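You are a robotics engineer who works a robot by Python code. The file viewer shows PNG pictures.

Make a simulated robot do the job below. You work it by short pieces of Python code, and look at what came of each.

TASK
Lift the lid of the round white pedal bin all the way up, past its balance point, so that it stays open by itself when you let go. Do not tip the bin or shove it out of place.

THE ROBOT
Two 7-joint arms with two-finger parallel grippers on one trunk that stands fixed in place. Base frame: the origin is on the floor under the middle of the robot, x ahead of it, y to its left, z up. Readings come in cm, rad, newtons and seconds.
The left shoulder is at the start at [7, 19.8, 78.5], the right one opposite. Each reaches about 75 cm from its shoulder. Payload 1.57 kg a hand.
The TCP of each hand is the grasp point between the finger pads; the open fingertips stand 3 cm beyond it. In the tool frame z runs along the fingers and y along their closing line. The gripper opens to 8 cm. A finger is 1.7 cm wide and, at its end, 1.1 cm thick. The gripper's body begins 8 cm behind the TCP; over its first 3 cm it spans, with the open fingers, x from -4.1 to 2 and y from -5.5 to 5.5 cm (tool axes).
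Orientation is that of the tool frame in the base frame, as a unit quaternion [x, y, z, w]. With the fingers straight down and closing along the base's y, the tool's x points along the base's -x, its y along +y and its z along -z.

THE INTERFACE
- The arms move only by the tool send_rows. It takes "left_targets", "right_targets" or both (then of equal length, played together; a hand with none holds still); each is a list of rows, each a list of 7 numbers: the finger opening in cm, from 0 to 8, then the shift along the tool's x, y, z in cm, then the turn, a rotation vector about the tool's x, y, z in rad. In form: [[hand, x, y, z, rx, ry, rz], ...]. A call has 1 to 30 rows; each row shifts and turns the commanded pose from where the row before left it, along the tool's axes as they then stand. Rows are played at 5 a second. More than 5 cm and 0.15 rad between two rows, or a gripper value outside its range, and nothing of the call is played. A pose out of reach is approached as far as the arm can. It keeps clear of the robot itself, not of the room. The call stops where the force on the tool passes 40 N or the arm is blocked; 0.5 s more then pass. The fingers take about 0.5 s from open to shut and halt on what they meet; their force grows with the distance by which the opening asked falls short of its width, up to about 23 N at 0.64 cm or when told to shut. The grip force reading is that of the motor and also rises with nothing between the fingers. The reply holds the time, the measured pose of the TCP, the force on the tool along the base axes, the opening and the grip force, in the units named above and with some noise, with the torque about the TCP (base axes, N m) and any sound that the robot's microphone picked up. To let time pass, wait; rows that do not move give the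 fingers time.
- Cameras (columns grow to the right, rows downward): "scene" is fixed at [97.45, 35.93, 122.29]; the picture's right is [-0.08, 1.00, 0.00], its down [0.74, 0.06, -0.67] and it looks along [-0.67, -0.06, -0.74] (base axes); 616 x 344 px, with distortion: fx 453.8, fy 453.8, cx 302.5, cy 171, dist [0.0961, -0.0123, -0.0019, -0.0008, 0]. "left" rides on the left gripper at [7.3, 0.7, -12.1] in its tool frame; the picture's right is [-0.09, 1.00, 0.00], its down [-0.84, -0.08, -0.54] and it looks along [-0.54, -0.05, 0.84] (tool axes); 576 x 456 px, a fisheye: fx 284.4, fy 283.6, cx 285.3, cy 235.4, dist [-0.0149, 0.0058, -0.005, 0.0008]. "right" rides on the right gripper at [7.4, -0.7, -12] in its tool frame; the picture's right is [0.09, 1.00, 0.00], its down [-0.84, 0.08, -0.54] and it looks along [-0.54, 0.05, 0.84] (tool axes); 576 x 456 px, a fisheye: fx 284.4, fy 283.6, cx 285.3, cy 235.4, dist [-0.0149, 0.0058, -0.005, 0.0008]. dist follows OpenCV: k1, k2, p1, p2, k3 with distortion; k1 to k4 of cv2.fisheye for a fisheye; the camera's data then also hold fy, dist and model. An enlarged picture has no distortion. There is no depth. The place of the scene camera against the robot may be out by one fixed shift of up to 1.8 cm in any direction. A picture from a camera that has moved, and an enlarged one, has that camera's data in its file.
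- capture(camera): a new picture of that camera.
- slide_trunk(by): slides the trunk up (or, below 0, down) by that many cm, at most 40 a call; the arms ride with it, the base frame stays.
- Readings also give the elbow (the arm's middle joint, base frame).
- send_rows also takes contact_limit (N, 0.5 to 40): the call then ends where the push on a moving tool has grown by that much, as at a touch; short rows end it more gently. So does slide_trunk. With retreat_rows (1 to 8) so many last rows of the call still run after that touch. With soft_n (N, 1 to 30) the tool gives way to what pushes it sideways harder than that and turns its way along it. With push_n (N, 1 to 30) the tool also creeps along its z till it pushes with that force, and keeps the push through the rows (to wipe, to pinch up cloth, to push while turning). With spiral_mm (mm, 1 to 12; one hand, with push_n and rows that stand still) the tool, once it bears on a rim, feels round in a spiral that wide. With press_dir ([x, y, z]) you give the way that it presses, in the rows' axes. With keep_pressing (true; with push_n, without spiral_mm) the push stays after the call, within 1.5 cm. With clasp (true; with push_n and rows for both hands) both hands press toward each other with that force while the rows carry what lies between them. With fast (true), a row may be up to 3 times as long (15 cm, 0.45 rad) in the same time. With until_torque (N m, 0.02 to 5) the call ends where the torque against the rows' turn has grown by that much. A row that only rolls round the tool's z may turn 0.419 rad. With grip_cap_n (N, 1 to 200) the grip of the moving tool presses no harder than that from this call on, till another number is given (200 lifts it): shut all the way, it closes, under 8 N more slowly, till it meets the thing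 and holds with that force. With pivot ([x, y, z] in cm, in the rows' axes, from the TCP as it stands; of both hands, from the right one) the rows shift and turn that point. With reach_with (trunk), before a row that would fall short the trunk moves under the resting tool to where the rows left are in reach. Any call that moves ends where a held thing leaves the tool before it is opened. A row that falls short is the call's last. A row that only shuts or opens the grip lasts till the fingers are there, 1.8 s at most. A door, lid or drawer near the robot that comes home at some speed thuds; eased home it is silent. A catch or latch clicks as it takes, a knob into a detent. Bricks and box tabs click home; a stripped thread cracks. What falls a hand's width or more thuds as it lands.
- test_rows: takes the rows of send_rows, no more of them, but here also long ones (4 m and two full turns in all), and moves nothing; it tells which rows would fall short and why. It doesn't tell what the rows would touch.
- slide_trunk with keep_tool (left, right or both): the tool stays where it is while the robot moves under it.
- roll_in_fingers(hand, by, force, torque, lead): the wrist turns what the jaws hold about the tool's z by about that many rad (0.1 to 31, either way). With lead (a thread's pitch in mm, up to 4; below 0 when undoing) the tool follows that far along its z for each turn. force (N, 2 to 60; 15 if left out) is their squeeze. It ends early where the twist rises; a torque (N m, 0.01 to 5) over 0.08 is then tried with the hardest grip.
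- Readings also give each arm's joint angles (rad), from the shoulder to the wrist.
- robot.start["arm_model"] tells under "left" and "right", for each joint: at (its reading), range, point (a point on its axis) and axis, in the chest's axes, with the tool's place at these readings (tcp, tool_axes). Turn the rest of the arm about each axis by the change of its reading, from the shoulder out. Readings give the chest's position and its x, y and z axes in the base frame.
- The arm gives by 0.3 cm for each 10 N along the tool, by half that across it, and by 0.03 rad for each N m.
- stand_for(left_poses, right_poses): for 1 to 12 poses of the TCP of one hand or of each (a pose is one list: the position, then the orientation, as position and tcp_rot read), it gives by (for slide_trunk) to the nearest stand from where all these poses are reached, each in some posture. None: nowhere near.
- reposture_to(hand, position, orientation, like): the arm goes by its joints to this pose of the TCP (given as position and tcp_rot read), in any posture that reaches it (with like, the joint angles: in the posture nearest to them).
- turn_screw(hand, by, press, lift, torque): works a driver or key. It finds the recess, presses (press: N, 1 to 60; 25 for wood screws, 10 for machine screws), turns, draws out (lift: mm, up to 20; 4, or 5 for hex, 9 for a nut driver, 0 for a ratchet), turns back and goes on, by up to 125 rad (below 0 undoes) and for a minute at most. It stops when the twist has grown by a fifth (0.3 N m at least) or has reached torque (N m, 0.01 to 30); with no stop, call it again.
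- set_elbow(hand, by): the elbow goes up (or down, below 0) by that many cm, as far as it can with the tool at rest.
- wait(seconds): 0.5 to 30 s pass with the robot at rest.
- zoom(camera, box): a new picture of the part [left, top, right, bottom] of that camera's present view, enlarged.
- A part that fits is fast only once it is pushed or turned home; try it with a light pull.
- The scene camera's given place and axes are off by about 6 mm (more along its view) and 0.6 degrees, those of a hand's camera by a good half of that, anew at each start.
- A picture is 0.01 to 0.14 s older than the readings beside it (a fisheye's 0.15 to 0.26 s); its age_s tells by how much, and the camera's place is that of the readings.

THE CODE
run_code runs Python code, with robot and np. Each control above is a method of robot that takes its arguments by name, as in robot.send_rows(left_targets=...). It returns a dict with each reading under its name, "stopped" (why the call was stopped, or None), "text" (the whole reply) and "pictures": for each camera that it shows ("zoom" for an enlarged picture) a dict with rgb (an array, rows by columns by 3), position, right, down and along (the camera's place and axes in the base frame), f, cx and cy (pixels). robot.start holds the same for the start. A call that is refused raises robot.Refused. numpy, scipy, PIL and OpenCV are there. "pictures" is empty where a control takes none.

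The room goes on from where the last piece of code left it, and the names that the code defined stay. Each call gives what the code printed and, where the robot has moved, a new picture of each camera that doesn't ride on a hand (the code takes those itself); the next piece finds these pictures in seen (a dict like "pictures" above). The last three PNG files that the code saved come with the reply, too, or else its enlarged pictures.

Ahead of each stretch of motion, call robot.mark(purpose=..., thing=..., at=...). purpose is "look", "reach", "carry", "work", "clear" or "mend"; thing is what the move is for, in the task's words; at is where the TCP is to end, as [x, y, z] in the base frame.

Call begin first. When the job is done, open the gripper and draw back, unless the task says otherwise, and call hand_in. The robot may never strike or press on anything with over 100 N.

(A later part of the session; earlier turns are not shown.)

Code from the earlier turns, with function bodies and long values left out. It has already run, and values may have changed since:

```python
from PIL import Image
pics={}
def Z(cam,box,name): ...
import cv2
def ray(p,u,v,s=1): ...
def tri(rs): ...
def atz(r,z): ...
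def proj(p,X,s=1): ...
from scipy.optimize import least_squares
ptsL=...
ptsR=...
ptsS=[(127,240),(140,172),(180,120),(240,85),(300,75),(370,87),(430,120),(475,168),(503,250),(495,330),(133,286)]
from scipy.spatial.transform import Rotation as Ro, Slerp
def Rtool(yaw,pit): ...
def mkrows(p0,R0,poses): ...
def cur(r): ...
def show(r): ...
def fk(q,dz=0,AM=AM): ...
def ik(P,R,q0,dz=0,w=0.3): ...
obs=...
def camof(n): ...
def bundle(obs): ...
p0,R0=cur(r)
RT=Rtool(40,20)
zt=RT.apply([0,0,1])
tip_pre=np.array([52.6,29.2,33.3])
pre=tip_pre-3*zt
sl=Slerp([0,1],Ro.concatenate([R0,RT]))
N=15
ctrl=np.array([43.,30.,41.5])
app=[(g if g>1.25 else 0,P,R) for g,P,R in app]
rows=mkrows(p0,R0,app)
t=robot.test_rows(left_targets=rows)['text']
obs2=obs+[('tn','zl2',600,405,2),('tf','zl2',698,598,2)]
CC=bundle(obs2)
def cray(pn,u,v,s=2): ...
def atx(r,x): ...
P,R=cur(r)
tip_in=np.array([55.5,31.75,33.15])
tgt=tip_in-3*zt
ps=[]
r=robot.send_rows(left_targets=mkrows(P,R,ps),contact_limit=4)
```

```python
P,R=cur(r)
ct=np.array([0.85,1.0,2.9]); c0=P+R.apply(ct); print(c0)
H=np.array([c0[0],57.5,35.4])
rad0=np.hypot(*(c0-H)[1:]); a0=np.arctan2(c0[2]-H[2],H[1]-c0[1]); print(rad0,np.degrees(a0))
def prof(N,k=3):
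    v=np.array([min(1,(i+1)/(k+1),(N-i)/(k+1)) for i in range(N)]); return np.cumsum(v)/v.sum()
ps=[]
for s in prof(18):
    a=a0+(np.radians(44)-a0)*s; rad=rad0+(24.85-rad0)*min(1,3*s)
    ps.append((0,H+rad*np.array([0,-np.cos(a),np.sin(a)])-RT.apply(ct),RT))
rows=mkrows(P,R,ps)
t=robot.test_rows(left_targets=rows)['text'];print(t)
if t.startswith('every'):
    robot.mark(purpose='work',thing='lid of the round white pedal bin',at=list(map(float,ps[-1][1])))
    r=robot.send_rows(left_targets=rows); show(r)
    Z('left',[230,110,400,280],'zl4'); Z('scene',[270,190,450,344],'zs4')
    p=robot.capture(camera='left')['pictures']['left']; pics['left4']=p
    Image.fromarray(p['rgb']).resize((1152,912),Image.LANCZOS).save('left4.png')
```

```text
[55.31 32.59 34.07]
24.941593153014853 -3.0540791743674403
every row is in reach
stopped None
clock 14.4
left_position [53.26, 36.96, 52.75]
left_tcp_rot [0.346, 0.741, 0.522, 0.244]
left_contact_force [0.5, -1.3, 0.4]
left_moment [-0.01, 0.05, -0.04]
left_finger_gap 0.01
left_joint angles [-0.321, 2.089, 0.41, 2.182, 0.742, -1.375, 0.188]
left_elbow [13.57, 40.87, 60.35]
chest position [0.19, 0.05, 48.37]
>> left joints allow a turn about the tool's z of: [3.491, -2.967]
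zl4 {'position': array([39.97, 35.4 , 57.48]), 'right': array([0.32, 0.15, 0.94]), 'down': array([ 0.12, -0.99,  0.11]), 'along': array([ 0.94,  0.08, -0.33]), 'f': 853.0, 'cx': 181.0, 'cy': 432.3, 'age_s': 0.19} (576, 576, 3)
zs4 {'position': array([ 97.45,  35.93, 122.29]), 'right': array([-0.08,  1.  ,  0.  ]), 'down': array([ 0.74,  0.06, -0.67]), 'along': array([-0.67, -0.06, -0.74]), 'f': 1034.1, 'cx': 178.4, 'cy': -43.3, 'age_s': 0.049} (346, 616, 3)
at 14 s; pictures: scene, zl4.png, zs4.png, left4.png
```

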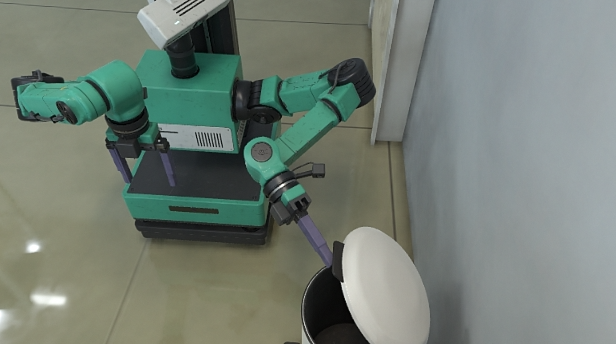

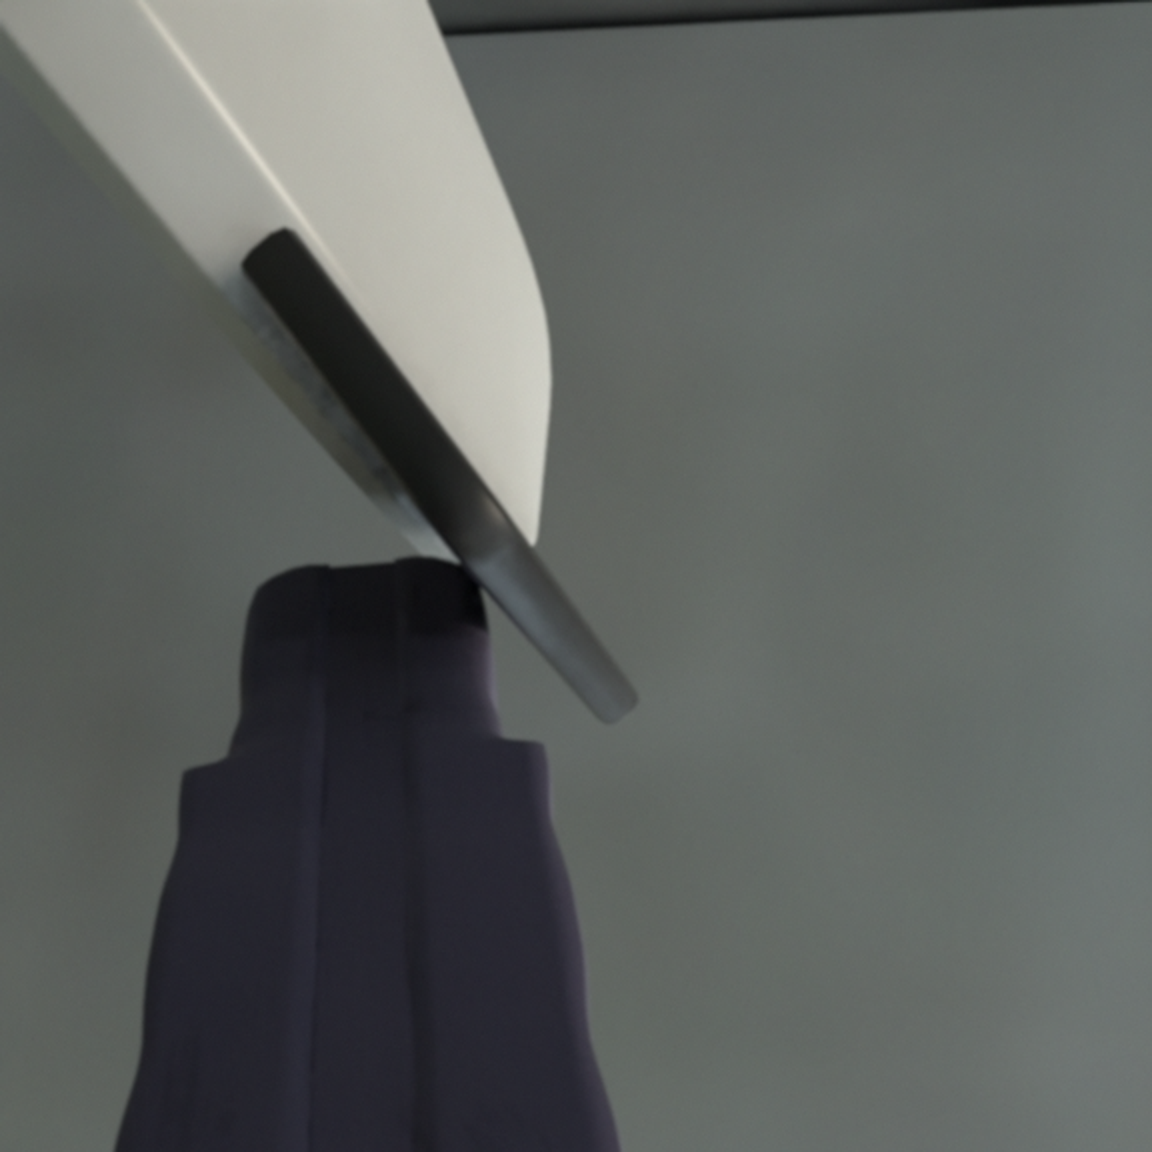

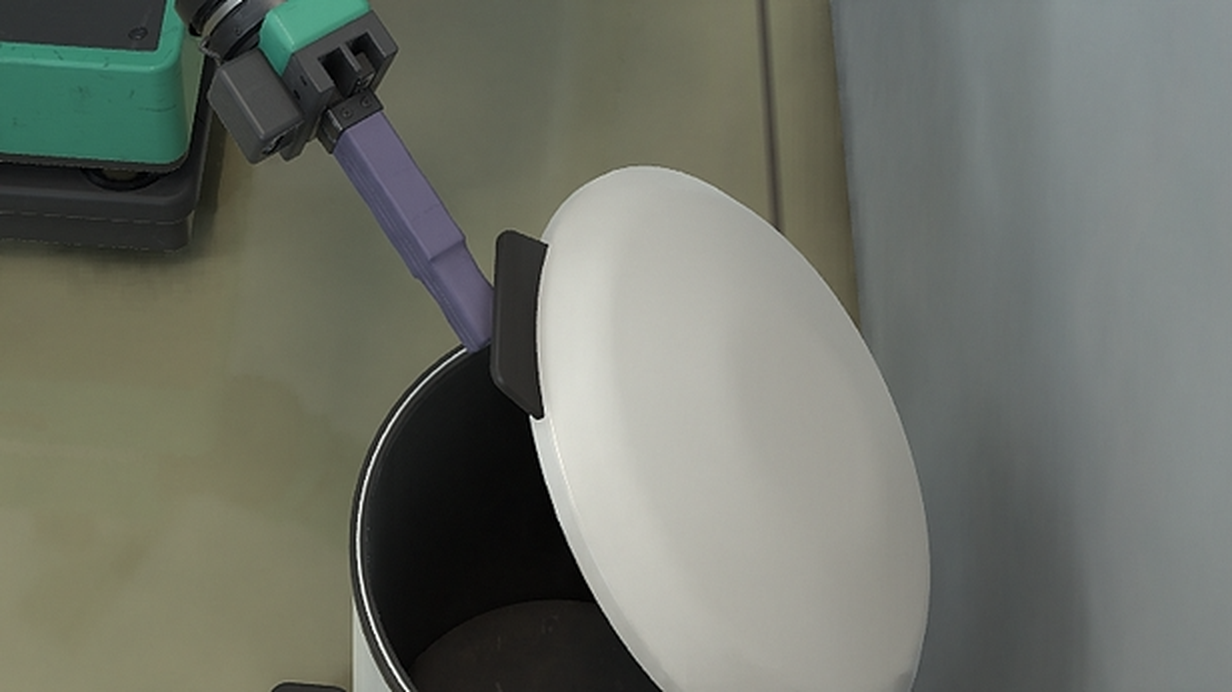

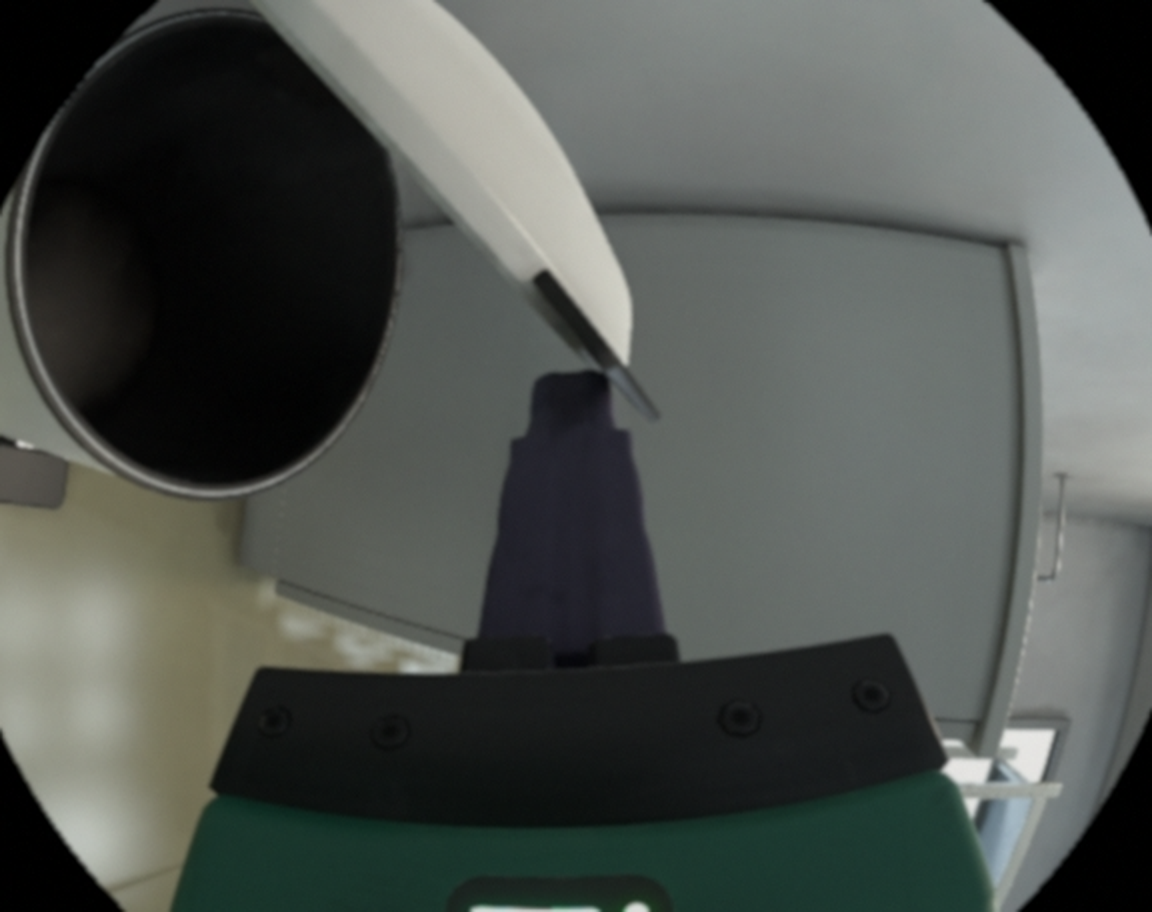

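```python
tn=tri([cray('zl4',507,522),cray('zs4',508,233)]); tf=tri([cray('zl4',637,699),cray('zs4',499,375)])
print(tn,tf)
for X in [tn[0],tf[0],atx(cray('zl4',507,522),51.55),atx(cray('zl4',637,699),57.97),np.array([51.55,31.22,35.7])]:
    print(X,np.hypot(*(X-H)[1:]),np.degrees(np.arctan2(X[2]-H[2],H[1]-X[1])))
P,R=cur(r); c1=P+R.apply(ct); rad1=np.hypot(*(c1-H)[1:]); a1=np.arctan2(c1[2]-H[2],H[1]-c1[1]); print(c1,rad1,np.degrees(a1))
N=26
v=np.array([min(1,(i+1)/3,0.25+0.75*(N-1-i)/12) for i in range(N)]); ss=np.cumsum(v)/v.sum()
ps=[];q=np.array(r['left_joint angles'])
for s in ss:
    a=a1+(np.radians(93)-a1)*s
    rad=np.interp(np.degrees(a),[np.degrees(a1),55,72,93],[rad1,24.9,24.9,24.7])
    Rk=Rtool(40+10*s,20)
    c=H+rad*np.array([0,-np.cos(a),np.sin(a)]); c[0]=c1[0]
    Pk=c-Rk.apply(ct); ps.append((0,Pk,Rk))
    q,e=ik(Pk,Rk,q,-30)
    print(round(np.degrees(a),1),Pk,'cam',Pk+Rk.apply([7.3,.7,-12.1]),'elbow',fk(q,-30)[2][3])
rows=mkrows(P,R,ps)
print(robot.test_rows(left_targets=rows)['text'])
```

```text
(array([51.62, 38.98, 54.02]), array([0.11, 0.11])) (array([57.78, 38.96, 53.94]), array([0., 0.]))
[51.62 38.98 54.02] 26.265333402675648 45.14885717531037
[57.78 38.96 53.94] 26.221263188394644 45.000165224913296
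[51.55 38.85 54.03] 26.36172825703762 44.956241768048194
[57.97 39.   53.9 ] 26.166974953523813 45.00406019692259
[51.55 31.22 35.7 ] 26.281712272985565 0.6540330010218207
[55.07 39.58 52.72] 24.918603869754033 44.01785066585609
44.8 [53.27 37.2  53.02] cam [40.06 35.6  57.81] elbow [13.66 41.03 60.35]
46.5 [53.29 37.7  53.51] cam [40.08 36.02 58.31] elbow [13.51 41.09 60.34]
48.9 [53.31 38.47 54.22] cam [40.12 36.67 59.02] elbow [13.3  41.17 60.31]
51.3 [53.33 39.27 54.9 ] cam [40.16 37.36 59.69] elbow [13.11 41.24 60.28]
53.8 [53.36 40.09 55.54] cam [40.2  38.07 60.33] elbow [12.94 41.31 60.23]
56.2 [53.38 40.95 56.14] cam [40.24 38.81 60.94] elbow [12.79 41.38 60.19]
58.6 [53.4  41.82 56.71] cam [40.28 39.57 61.51] elbow [12.65 41.44 60.14]
61.1 [53.43 42.72 57.24] cam [40.33 40.36 62.04] elbow [12.53 41.5  60.09]
63.5 [53.45 43.64 57.73] cam [40.37 41.17 62.53] elbow [12.43 41.55 60.03]
65.9 [53.47 44.59 58.19] cam [40.42 42.   62.98] elbow [12.35 41.6  59.98]
68.4 [53.5  45.55 58.6 ] cam [40.46 42.85 63.39] elbow [12.28 41.65 59.92]
70.8 [53.52 46.52 58.97] cam [40.51 43.71 63.76] elbow [12.24 41.69 59.86]
73.2 [53.55 47.52 59.28] cam [40.56 44.59 64.08] elbow [12.2  41.73 59.8 ]
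75.7 [53.57 48.53 59.54] cam [40.61 45.49 64.34] elbow [12.19 41.77 59.73]
77.9 [53.59 49.49 59.75] cam [40.66 46.34 64.54] elbow [12.19 41.8  59.67]
80.1 [53.61 50.39 59.9 ] cam [40.7  47.14 64.7 ] elbow [12.2  41.83 59.61]
82.0 [53.63 51.23 60.02] cam [40.75 47.89 64.81] elbow [12.22 41.85 59.55]
83.9 [53.65 52.   60.1 ] cam [40.79 48.59 64.89] elbow [12.25 41.87 59.5 ]
85.5 [53.67 52.72 60.15] cam [40.83 49.22 64.94] elbow [12.29 41.88 59.45]
87.1 [53.69 53.37 60.18] cam [40.86 49.8  64.97] elbow [12.33 41.89 59.41]
88.4 [53.7  53.95 60.19] cam [40.89 50.32 64.98] elbow [12.38 41.9  59.38]
89.7 [53.71 54.47 60.18] cam [40.92 50.79 64.98] elbow [12.42 41.91 59.34]
90.7 [53.72 54.92 60.17] cam [40.95 51.19 64.97] elbow [12.46 41.91 59.31]
91.6 [53.73 55.31 60.16] cam [40.97 51.54 64.95] elbow [12.5  41.91 59.29]
92.4 [53.74 55.64 60.14] cam [40.98 51.83 64.93] elbow [12.53 41.91 59.27]
93.0 [53.75 55.9  60.12] cam [41.   52.06 64.91] elbow [12.56 41.91 59.25]
every row is in reach
at 14 s; pictures: scene
```

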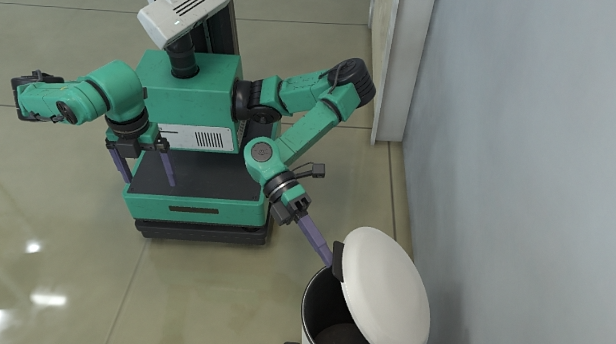

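```python
robot.mark(purpose='work',thing='lid of the round white pedal bin',at=list(map(float,ps[-1][1])))
r=robot.send_rows(left_targets=rows); show(r)
Z('left',[200,60,400,260],'zl5'); Z('scene',[270,190,500,344],'zs5')
p=robot.capture(camera='left')['pictures']['left']; pics['left5']=p
Image.fromarray(p['rgb']).resize((1152,912),Image.LANCZOS).save('left5.png')
```

```text
stopped None
clock 20.2
left_position [53.9, 55.98, 60.38]
left_tcp_rot [0.282, 0.771, 0.538, 0.194]
left_contact_force [0.0, -0.1, -0.9]
left_moment [-0.01, 0.01, -0.02]
left_finger_gap 0.01
left_joint angles [-0.253, 2.047, 0.365, 1.609, 0.883, -1.126, -0.244]
left_elbow [12.76, 41.69, 59.73]
chest position [0.19, 0.08, 48.37]
>> left joints allow a turn about the tool's z of: [2.967, -3.316]
zl5 {'position': array([41.21, 52.13, 65.23]), 'right': array([0.29, 0.2 , 0.93]), 'down': array([ 0.3 , -0.95,  0.11]), 'along': array([ 0.91,  0.24, -0.34]), 'f': 666.8, 'cx': 240.8, 'cy': 514.0, 'age_s': 0.204} (576, 576, 3)
zs5 {'position': array([ 97.45,  35.93, 122.29]), 'right': array([-0.08,  1.  ,  0.  ]), 'down': array([ 0.74,  0.06, -0.67]), 'along': array([-0.67, -0.06, -0.74]), 'f': 1033.6, 'cx': 123.5, 'cy': -43.0, 'age_s': 0.096} (346, 616, 3)
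at 20 s; pictures: scene, zl5.png, zs5.png, left5.png
```

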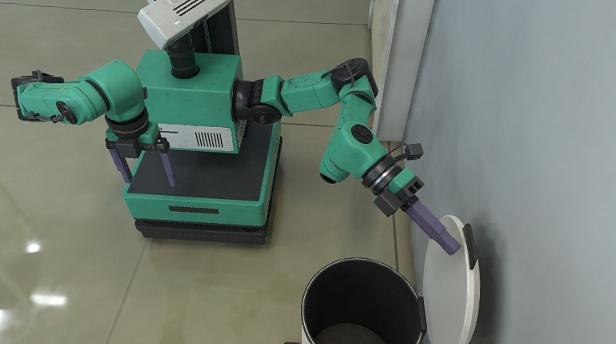

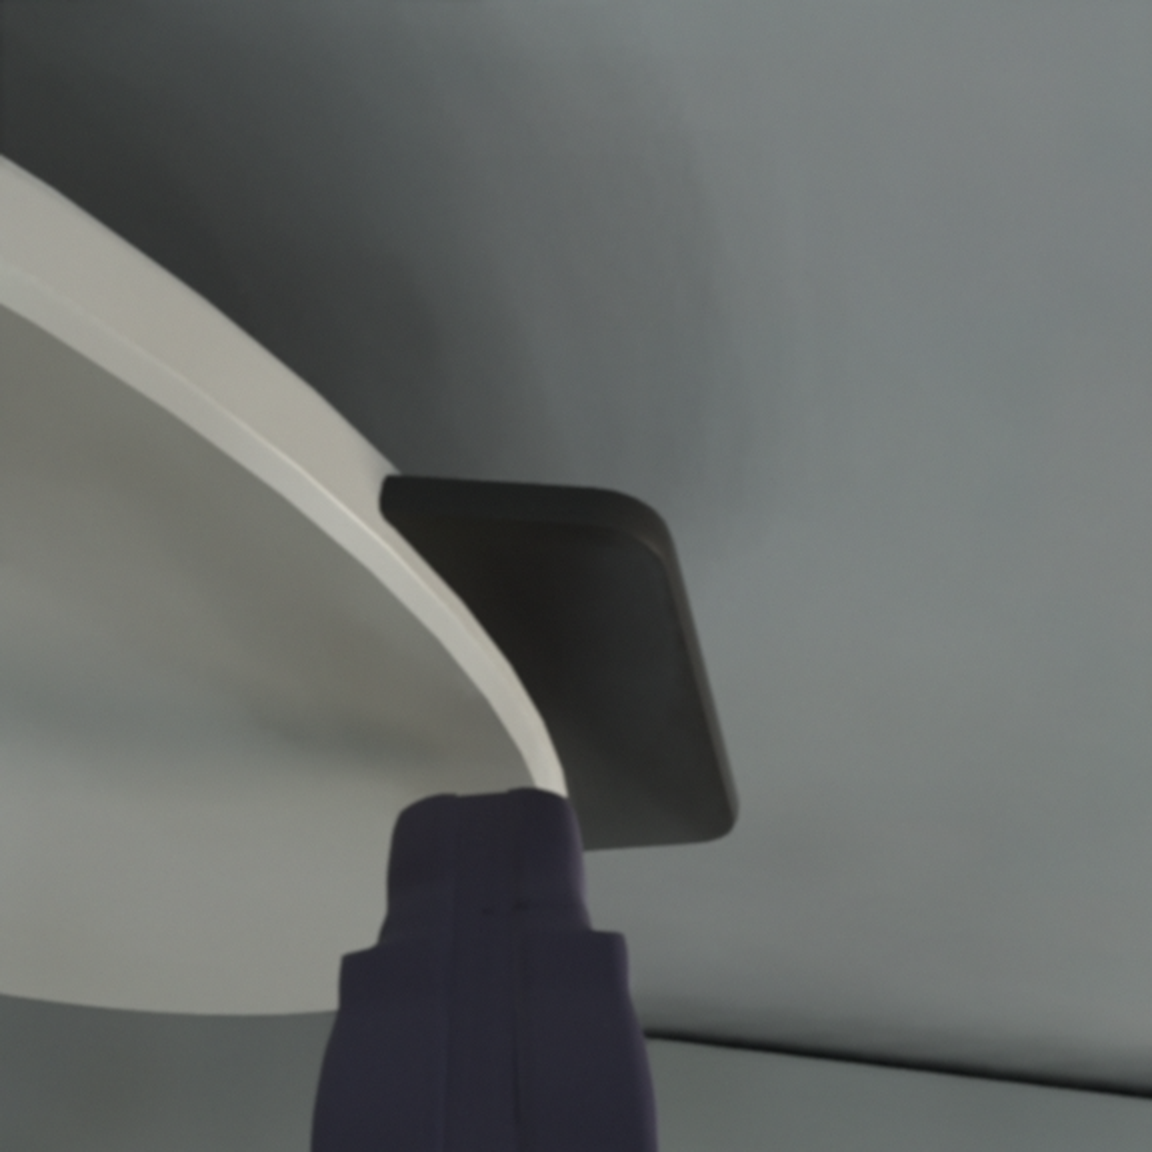

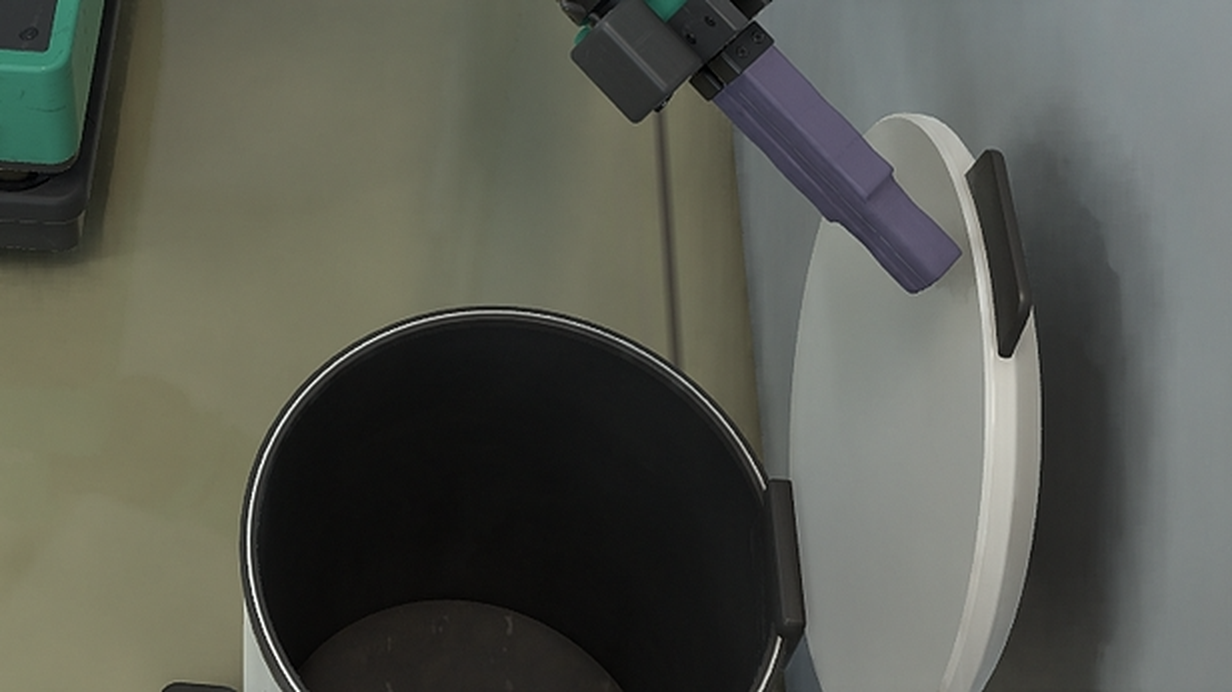

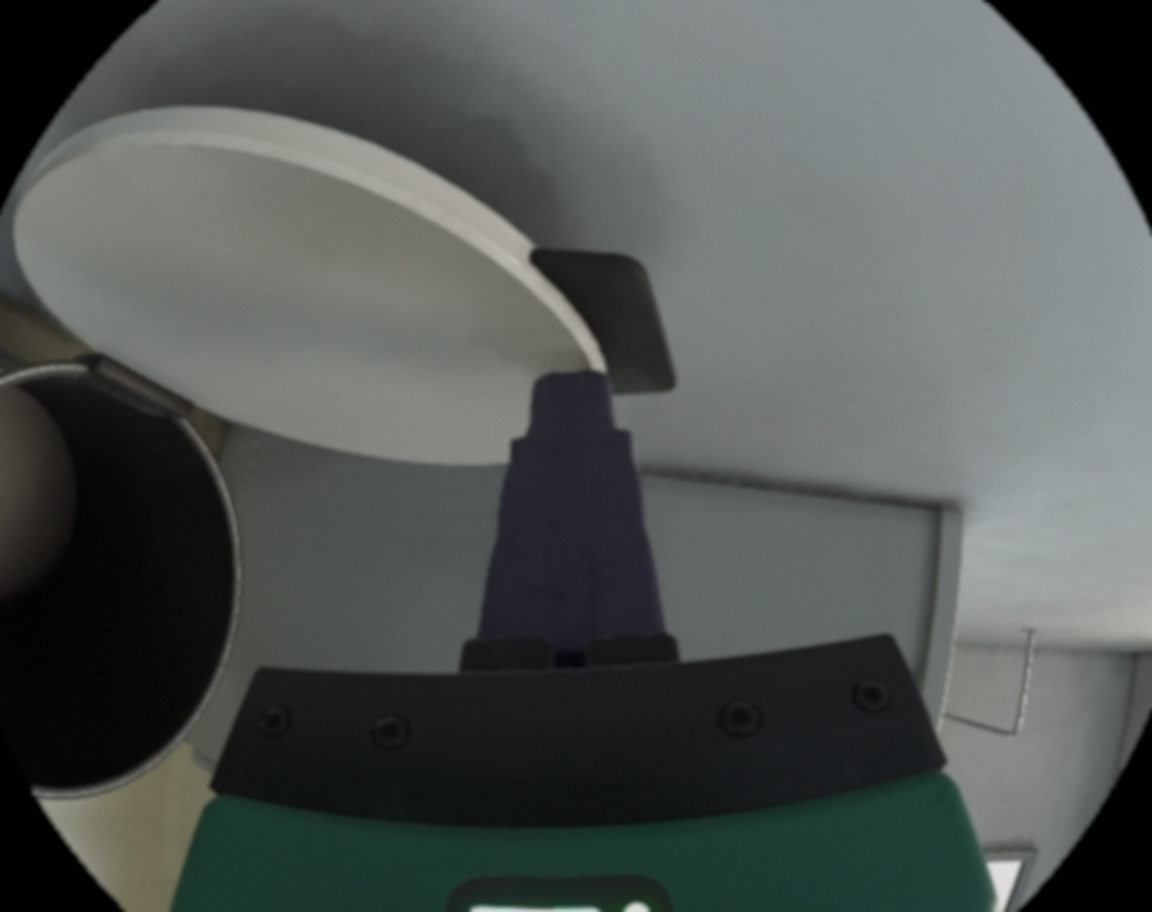

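```python
for X,e in [tri([cray('zl5',650,505),cray('zs5',1001,152)]),tri([cray('zl5',727,832),cray('zs5',1019,303)])]:
    print(X,e,np.hypot(*(X-H)[1:]),np.degrees(np.arctan2(X[2]-H[2],H[1]-X[1])))
Z('left',[200,60,400,260],'zl6'); Z('scene',[270,190,500,344],'zs6')
```

```text
[51.58 60.05 61.84] [0.08 0.08] 26.565020339447805 95.51905513826993
[57.82 59.68 61.85] [0.05 0.05] 26.5384707266127 94.70365116959394
zl6 {'position': array([41.21, 52.13, 65.23]), 'right': array([0.29, 0.2 , 0.93]), 'down': array([ 0.3 , -0.95,  0.11]), 'along': array([ 0.91,  0.24, -0.34]), 'f': 666.8, 'cx': 240.8, 'cy': 514.0, 'age_s': 0.204} (576, 576, 3)
zs6 {'position': array([ 97.45,  35.93, 122.29]), 'right': array([-0.08,  1.  ,  0.  ]), 'down': array([ 0.74,  0.06, -0.67]), 'along': array([-0.67, -0.06, -0.74]), 'f': 1033.6, 'cx': 123.5, 'cy': -43.0, 'age_s': 0.096} (346, 616, 3)
at 20 s; pictures: zl6.png, zs6.png
```

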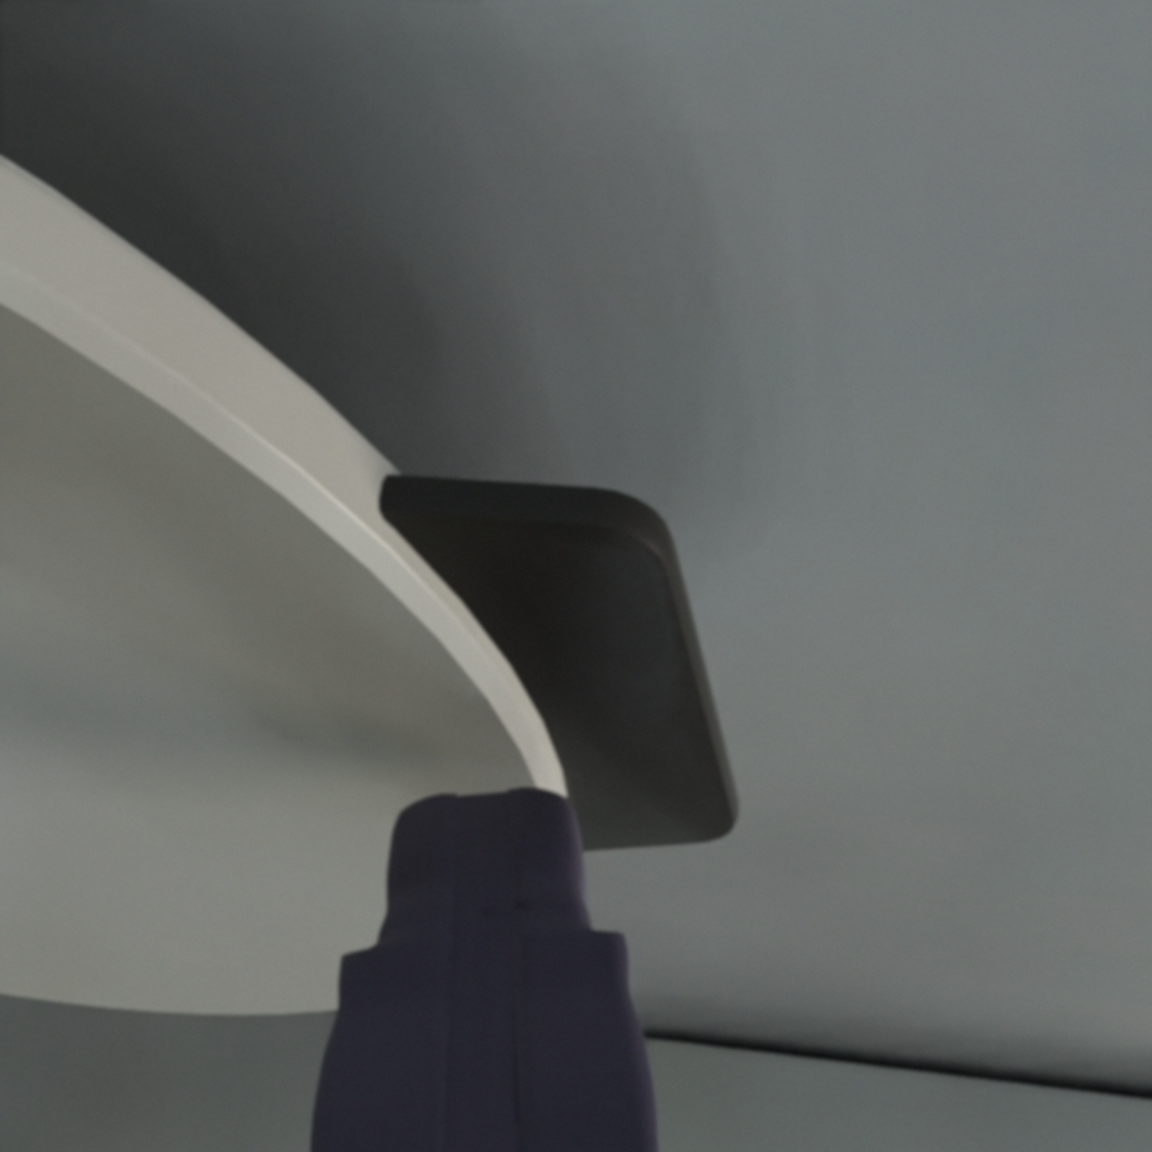

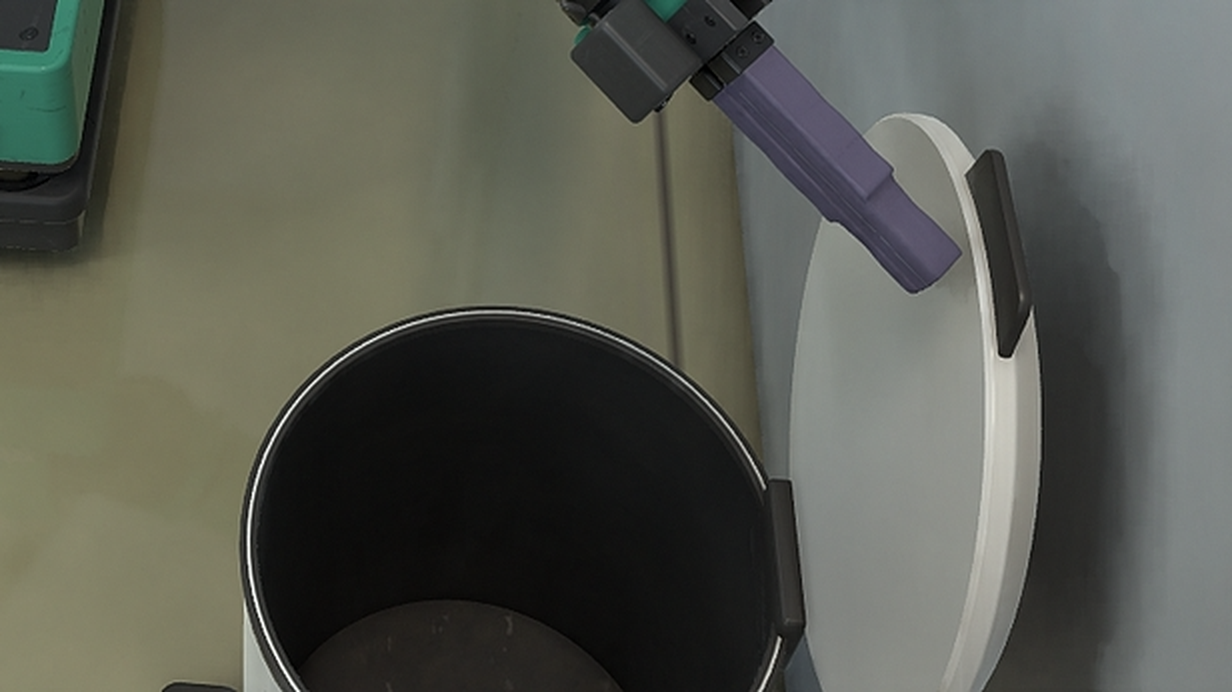

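```python
P,R=cur(r); print('corner kin',P+R.apply(ct))
print('corner tri',tri([cray('zl5',560,795),cray('zs5',961,253)]))
print('hinge block now',atz(cray('zs5',790,482),36.03),atz(cray('zs5',803,626),36.07))
print('hinge block before',atz(cray('zh',604,187),36.03),atz(cray('zh',638,533),36.07))
Z('scene',[430,215,490,275],'zs7'); Z('scene',[400,280,450,344],'zh7')
p=robot.capture(camera='right')['pictures']['right']; uv=proj(p,[55,59,60])[0]; print(uv)
Image.fromarray(p['rgb']).resize((1152,912),Image.LANCZOS).save('right7.png')
circ=[('left5',14,228),('left5',50,178),('left5',110,150),('left5',180,143),('left5',300,165),('left5',420,218),('left5',50,318),('left5',260,438),('left5',360,457),('left5',460,464),
('zl5',0,303),('zl5',200,432),('zl5',370,570),('zl5',480,690),('zl5',533,780),
('zs5',790,440),('zs5',800,310),('zs5',820,230),('zs5',983,440),('zs5',973,570),('zs5',945,680),('zs5',940,155),('zs5',810,670)]
def f(x):
    c=x[:3];n=Ro.from_euler('xz',[-x[3],x[4]],degrees=True).apply([0,0,1]);res=[]
    for pn,u,v in circ:
        o,d=cray(pn,u,v); e1=np.cross(n,[0,0,1]);e1/=np.linalg.norm(e1);e2=np.cross(n,e1)
        th=np.linspace(0,2*np.pi,20000);Cc=c+x[5]*(np.outer(np.cos(th),e1)+np.outer(np.sin(th),e2))
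        X=o+d*((c-o)@n)/(d@n)
        res.append(np.linalg.norm(np.cross(Cc-o,d),axis=1).min()*np.sign(np.linalg.norm(X-c)-x[5]))
    return res
s=least_squares(f,[54.7,58,48,95,0,12.3],diff_step=None,x_scale=1);print(s.x,np.abs(s.fun).max())
n=Ro.from_euler('xz',[-s.x[3],s.x[4]],degrees=True).apply([0,0,1])
for c in [[.85,1,2.8],[.85,.5,3],[.85,-.5,3]]: print('gap',(s.x[:3]-(P+R.apply(c)))@n)
```

```text
corner kin [55.22 58.88 60.32]
corner tri (array([54.94, 58.61, 60.38]), array([0.01, 0.01]))
hinge block now [51.4  57.72 36.03] [58.12 57.65 36.07]
hinge block before [51.4  57.85 36.03] [58.06 57.82 36.07]
zs7 {'position': array([ 97.45,  35.93, 122.29]), 'right': array([-0.08,  1.  ,  0.  ]), 'down': array([ 0.74,  0.06, -0.67]), 'along': array([-0.67, -0.06, -0.74]), 'f': 2643.3, 'cx': -597.7, 'cy': -253.5, 'age_s': 0.096} (346, 616, 3)
zh7 {'position': array([ 97.45,  35.93, 122.29]), 'right': array([-0.08,  1.  ,  0.  ]), 'down': array([ 0.74,  0.06, -0.67]), 'along': array([-0.67, -0.06, -0.74]), 'f': 2502.8, 'cx': -358.6, 'cy': -594.0, 'age_s': 0.096} (346, 616, 3)
[607.96 352.72]
[54.95 58.38 47.49 94.17 -0.15 12.17] 0.2559955880963578
gap 0.5151092336522415
gap 0.4634773936584927
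gap 0.6579561431920349
at 20 s; pictures: zs7.png, zh7.png, right7.png
```

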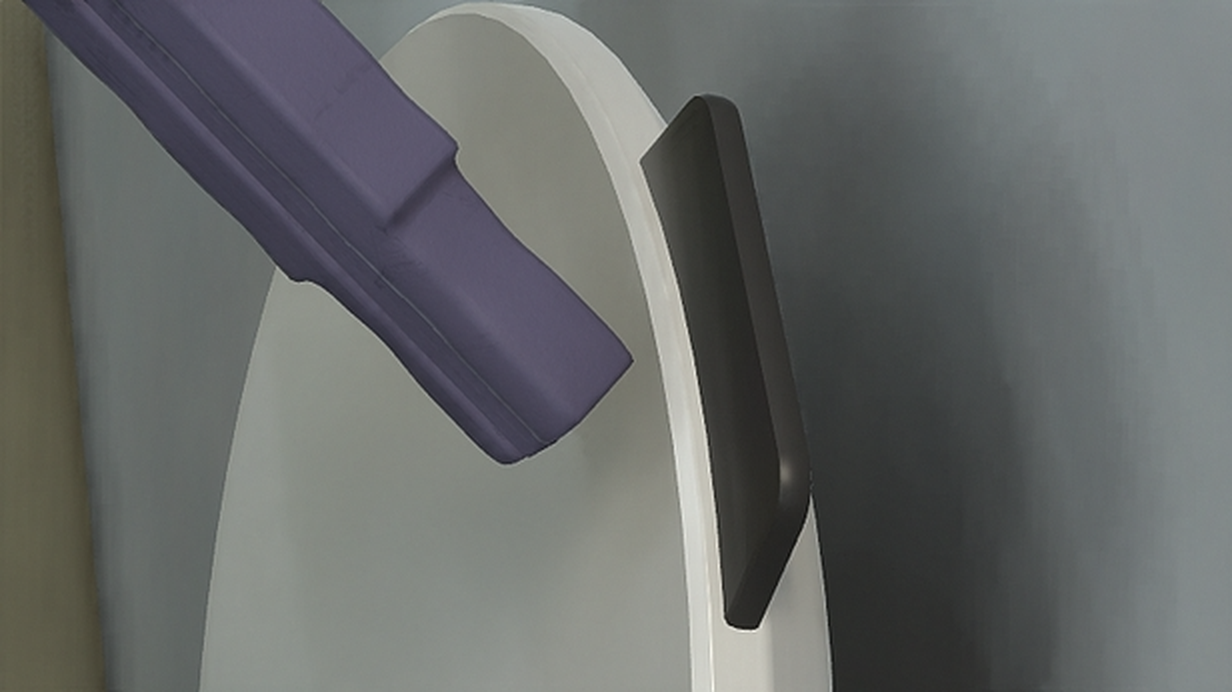

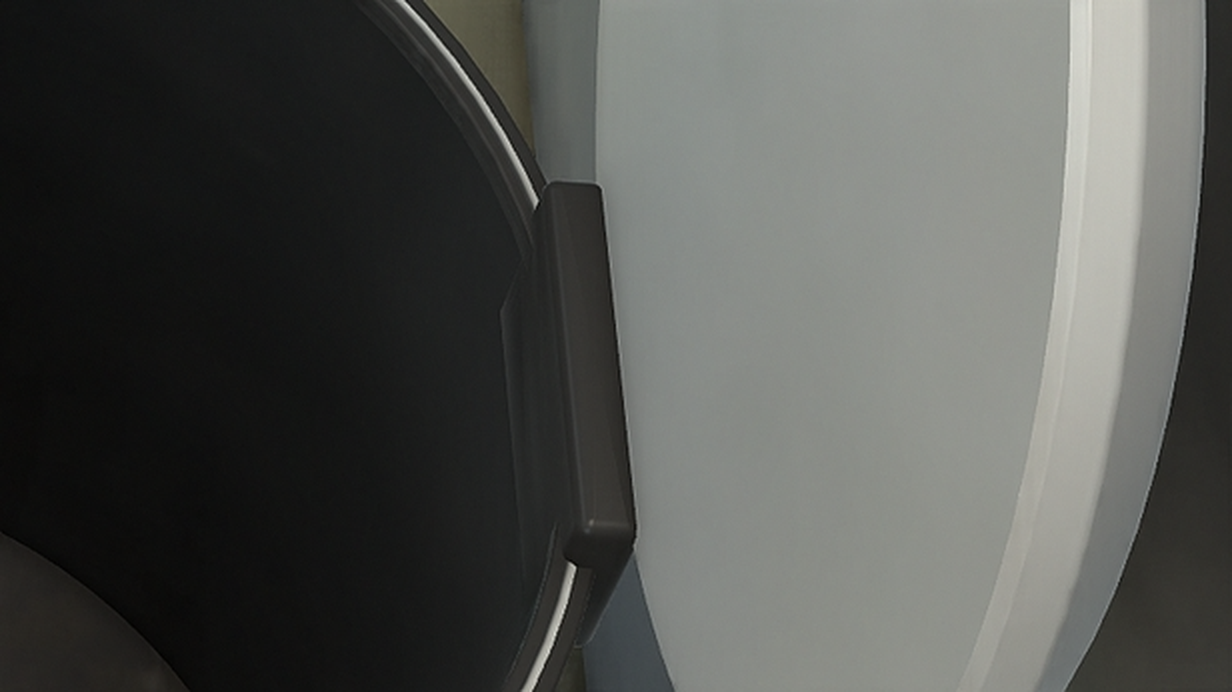

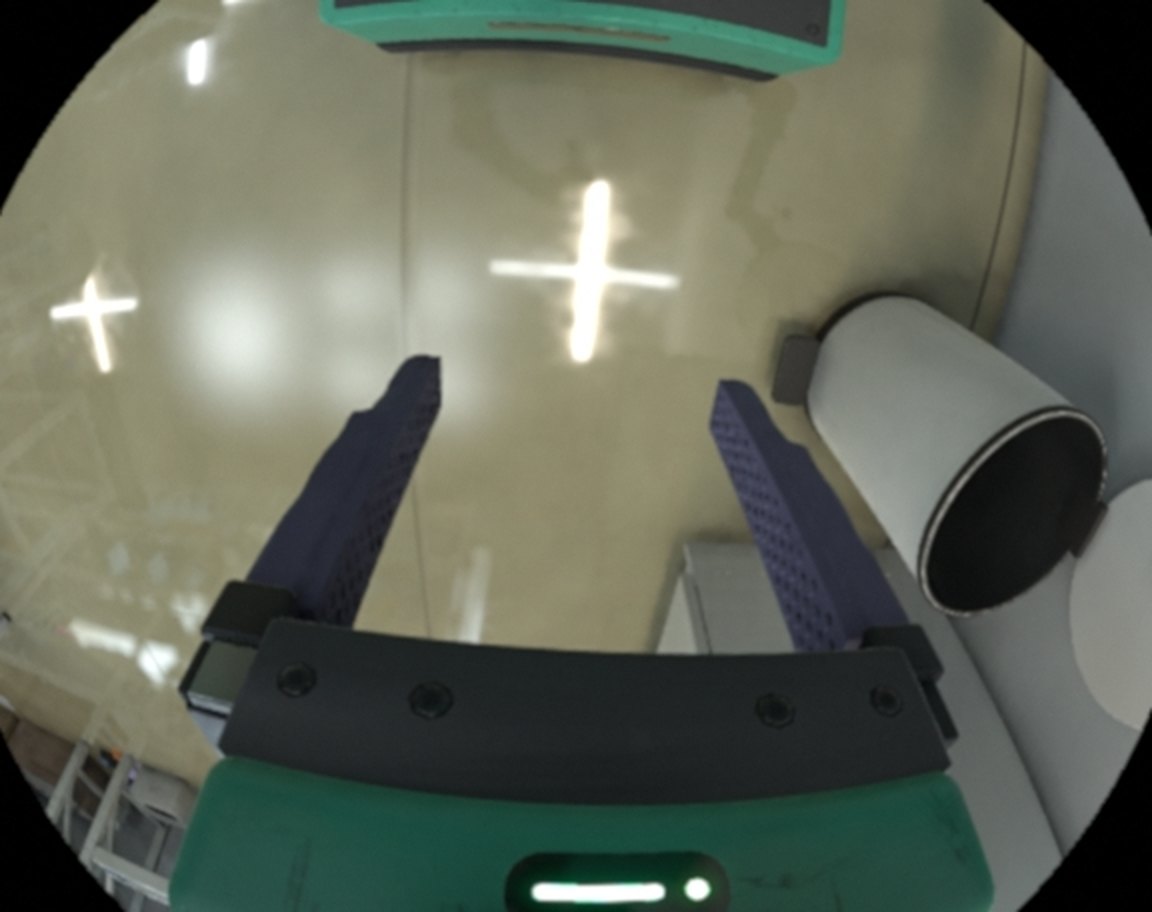

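```python
r=robot.wait(seconds=2); show(r)
Z('scene',[430,215,490,275],'zs8')
a=cv2.cvtColor(pics['zs7']['rgb'],cv2.COLOR_RGB2GRAY).astype(np.float32); b=cv2.cvtColor(pics['zs8']['rgb'],cv2.COLOR_RGB2GRAY).astype(np.float32)
print(cv2.phaseCorrelate(a[30:330,325:430],b[30:330,325:430]))
```

```text
stopped None
clock 22.3
left_position [53.87, 55.92, 60.32]
left_tcp_rot [0.281, 0.77, 0.538, 0.196]
left_contact_force [-0.4, 0.8, 0.3]
left_moment [0.01, 0.01, 0.0]
left_finger_gap 0.01
left_joint angles [-0.251, 2.047, 0.365, 1.609, 0.885, -1.127, -0.244]
left_elbow [12.76, 41.69, 59.73]
chest position [0.19, 0.08, 48.37]
zs8 {'position': array([ 97.45,  35.93, 122.29]), 'right': array([-0.08,  1.  ,  0.  ]), 'down': array([ 0.74,  0.06, -0.67]), 'along': array([-0.67, -0.06, -0.74]), 'f': 2643.3, 'cx': -597.7, 'cy': -253.5, 'age_s': 0.102} (346, 616, 3)
((6.033795433484208, 0.6468739097475122), 0.8342903307926508)
at 22 s; pictures: scene, zs8.png
```

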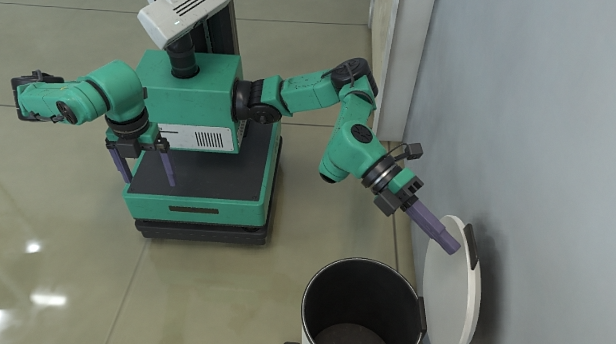

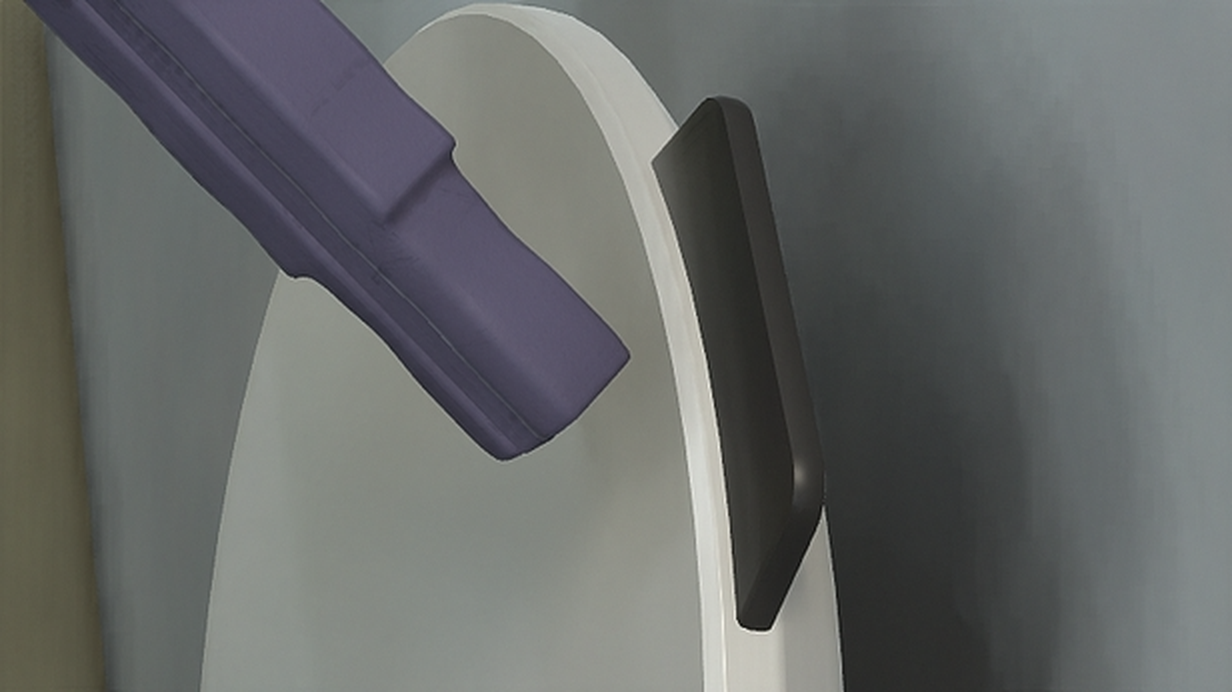

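```python
r=robot.wait(seconds=2)
Z('scene',[430,215,490,275],'zs9')
c=cv2.cvtColor(pics['zs9']['rgb'],cv2.COLOR_RGB2GRAY).astype(np.float32)
print(cv2.phaseCorrelate(b[30:330,325:435].copy(),c[30:330,325:435].copy()))
```

```text
zs9 {'position': array([ 97.45,  35.93, 122.29]), 'right': array([-0.08,  1.  ,  0.  ]), 'down': array([ 0.74,  0.06, -0.67]), 'along': array([-0.67, -0.06, -0.74]), 'f': 2643.3, 'cx': -597.7, 'cy': -253.5, 'age_s': 0.043} (346, 616, 3)
((-0.01604717968129421, 0.01543757453950434), 0.9848217347462972)
at 24 s; pictures: scene, zs9.png
```

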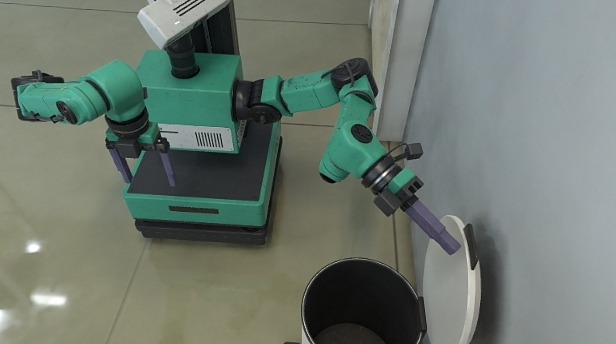

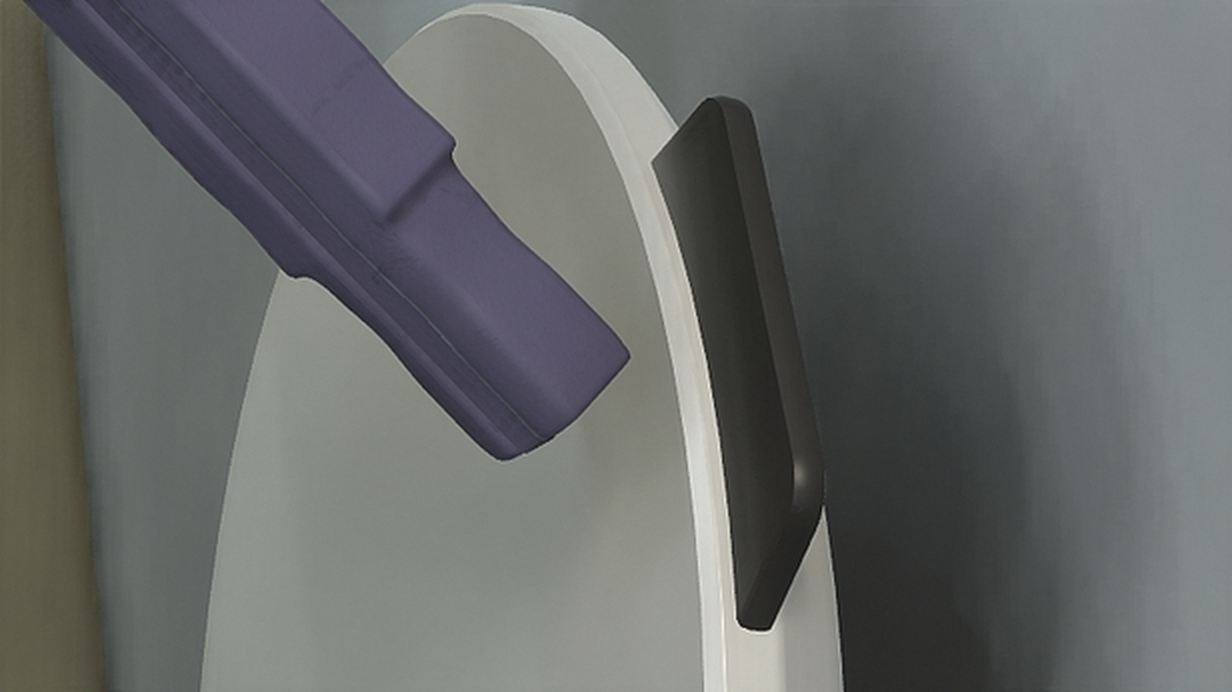

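```python
P,R=cur(r); end=np.array([44.5,41.,65.])
ps=[]
for i,s in enumerate(prof(9,2)):
    ps.append(([0,0,0,2,4,6,8,8,8][i],P+(end-P)*s,R))
rows=mkrows(P,R,ps)
t=robot.test_rows(left_targets=rows)['text'];print(t)
if t.startswith('every'):
    robot.mark(purpose='clear',thing='lid of the round white pedal bin',at=list(map(float,end)))
    r=robot.send_rows(left_targets=rows); show(r)
    Z('scene',[430,215,490,275],'zs10'); Z('scene',[400,280,450,344],'zh10')
    d=cv2.cvtColor(pics['zs10']['rgb'],cv2.COLOR_RGB2GRAY).astype(np.float32)
    print(cv2.phaseCorrelate(c[30:330,325:435].copy(),d[30:330,325:435].copy()))
    p=robot.capture(camera='left')['pictures']['left']
    Image.fromarray(p['rgb']).resize((1152,912),Image.LANCZOS).save('left10.png')
```

```text
every row is in reach
stopped None
clock 26.7
left_position [44.79, 40.69, 64.81]
left_tcp_rot [0.28, 0.769, 0.541, 0.197]
left_contact_force [-0.9, 0.1, 0.5]
left_moment [0.0, 0.07, 0.02]
left_finger_gap 8.01
left_joint angles [0.028, 2.049, 0.51, 2.155, 1.031, -1.66, -0.103]
left_elbow [9.02, 41.4, 61.39]
chest position [0.09, 0.2, 48.46]
>> left joints allow a turn about the tool's z of: [2.967, -3.142]
zs10 {'position': array([ 97.45,  35.93, 122.29]), 'right': array([-0.08,  1.  ,  0.  ]), 'down': array([ 0.74,  0.06, -0.67]), 'along': array([-0.67, -0.06, -0.74]), 'f': 2643.3, 'cx': -597.7, 'cy': -253.5, 'age_s': 0.041} (346, 616, 3)
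zh10 {'position': array([ 97.45,  35.93, 122.29]), 'right': array([-0.08,  1.  ,  0.  ]), 'down': array([ 0.74,  0.06, -0.67]), 'along': array([-0.67, -0.06, -0.74]), 'f': 2502.8, 'cx': -358.6, 'cy': -594.0, 'age_s': 0.041} (346, 616, 3)
((-0.004574434058483234, -0.004380262581690886), 0.9682324061923557)
at 27 s; pictures: scene, zs10.png, zh10.png, left10.png
```

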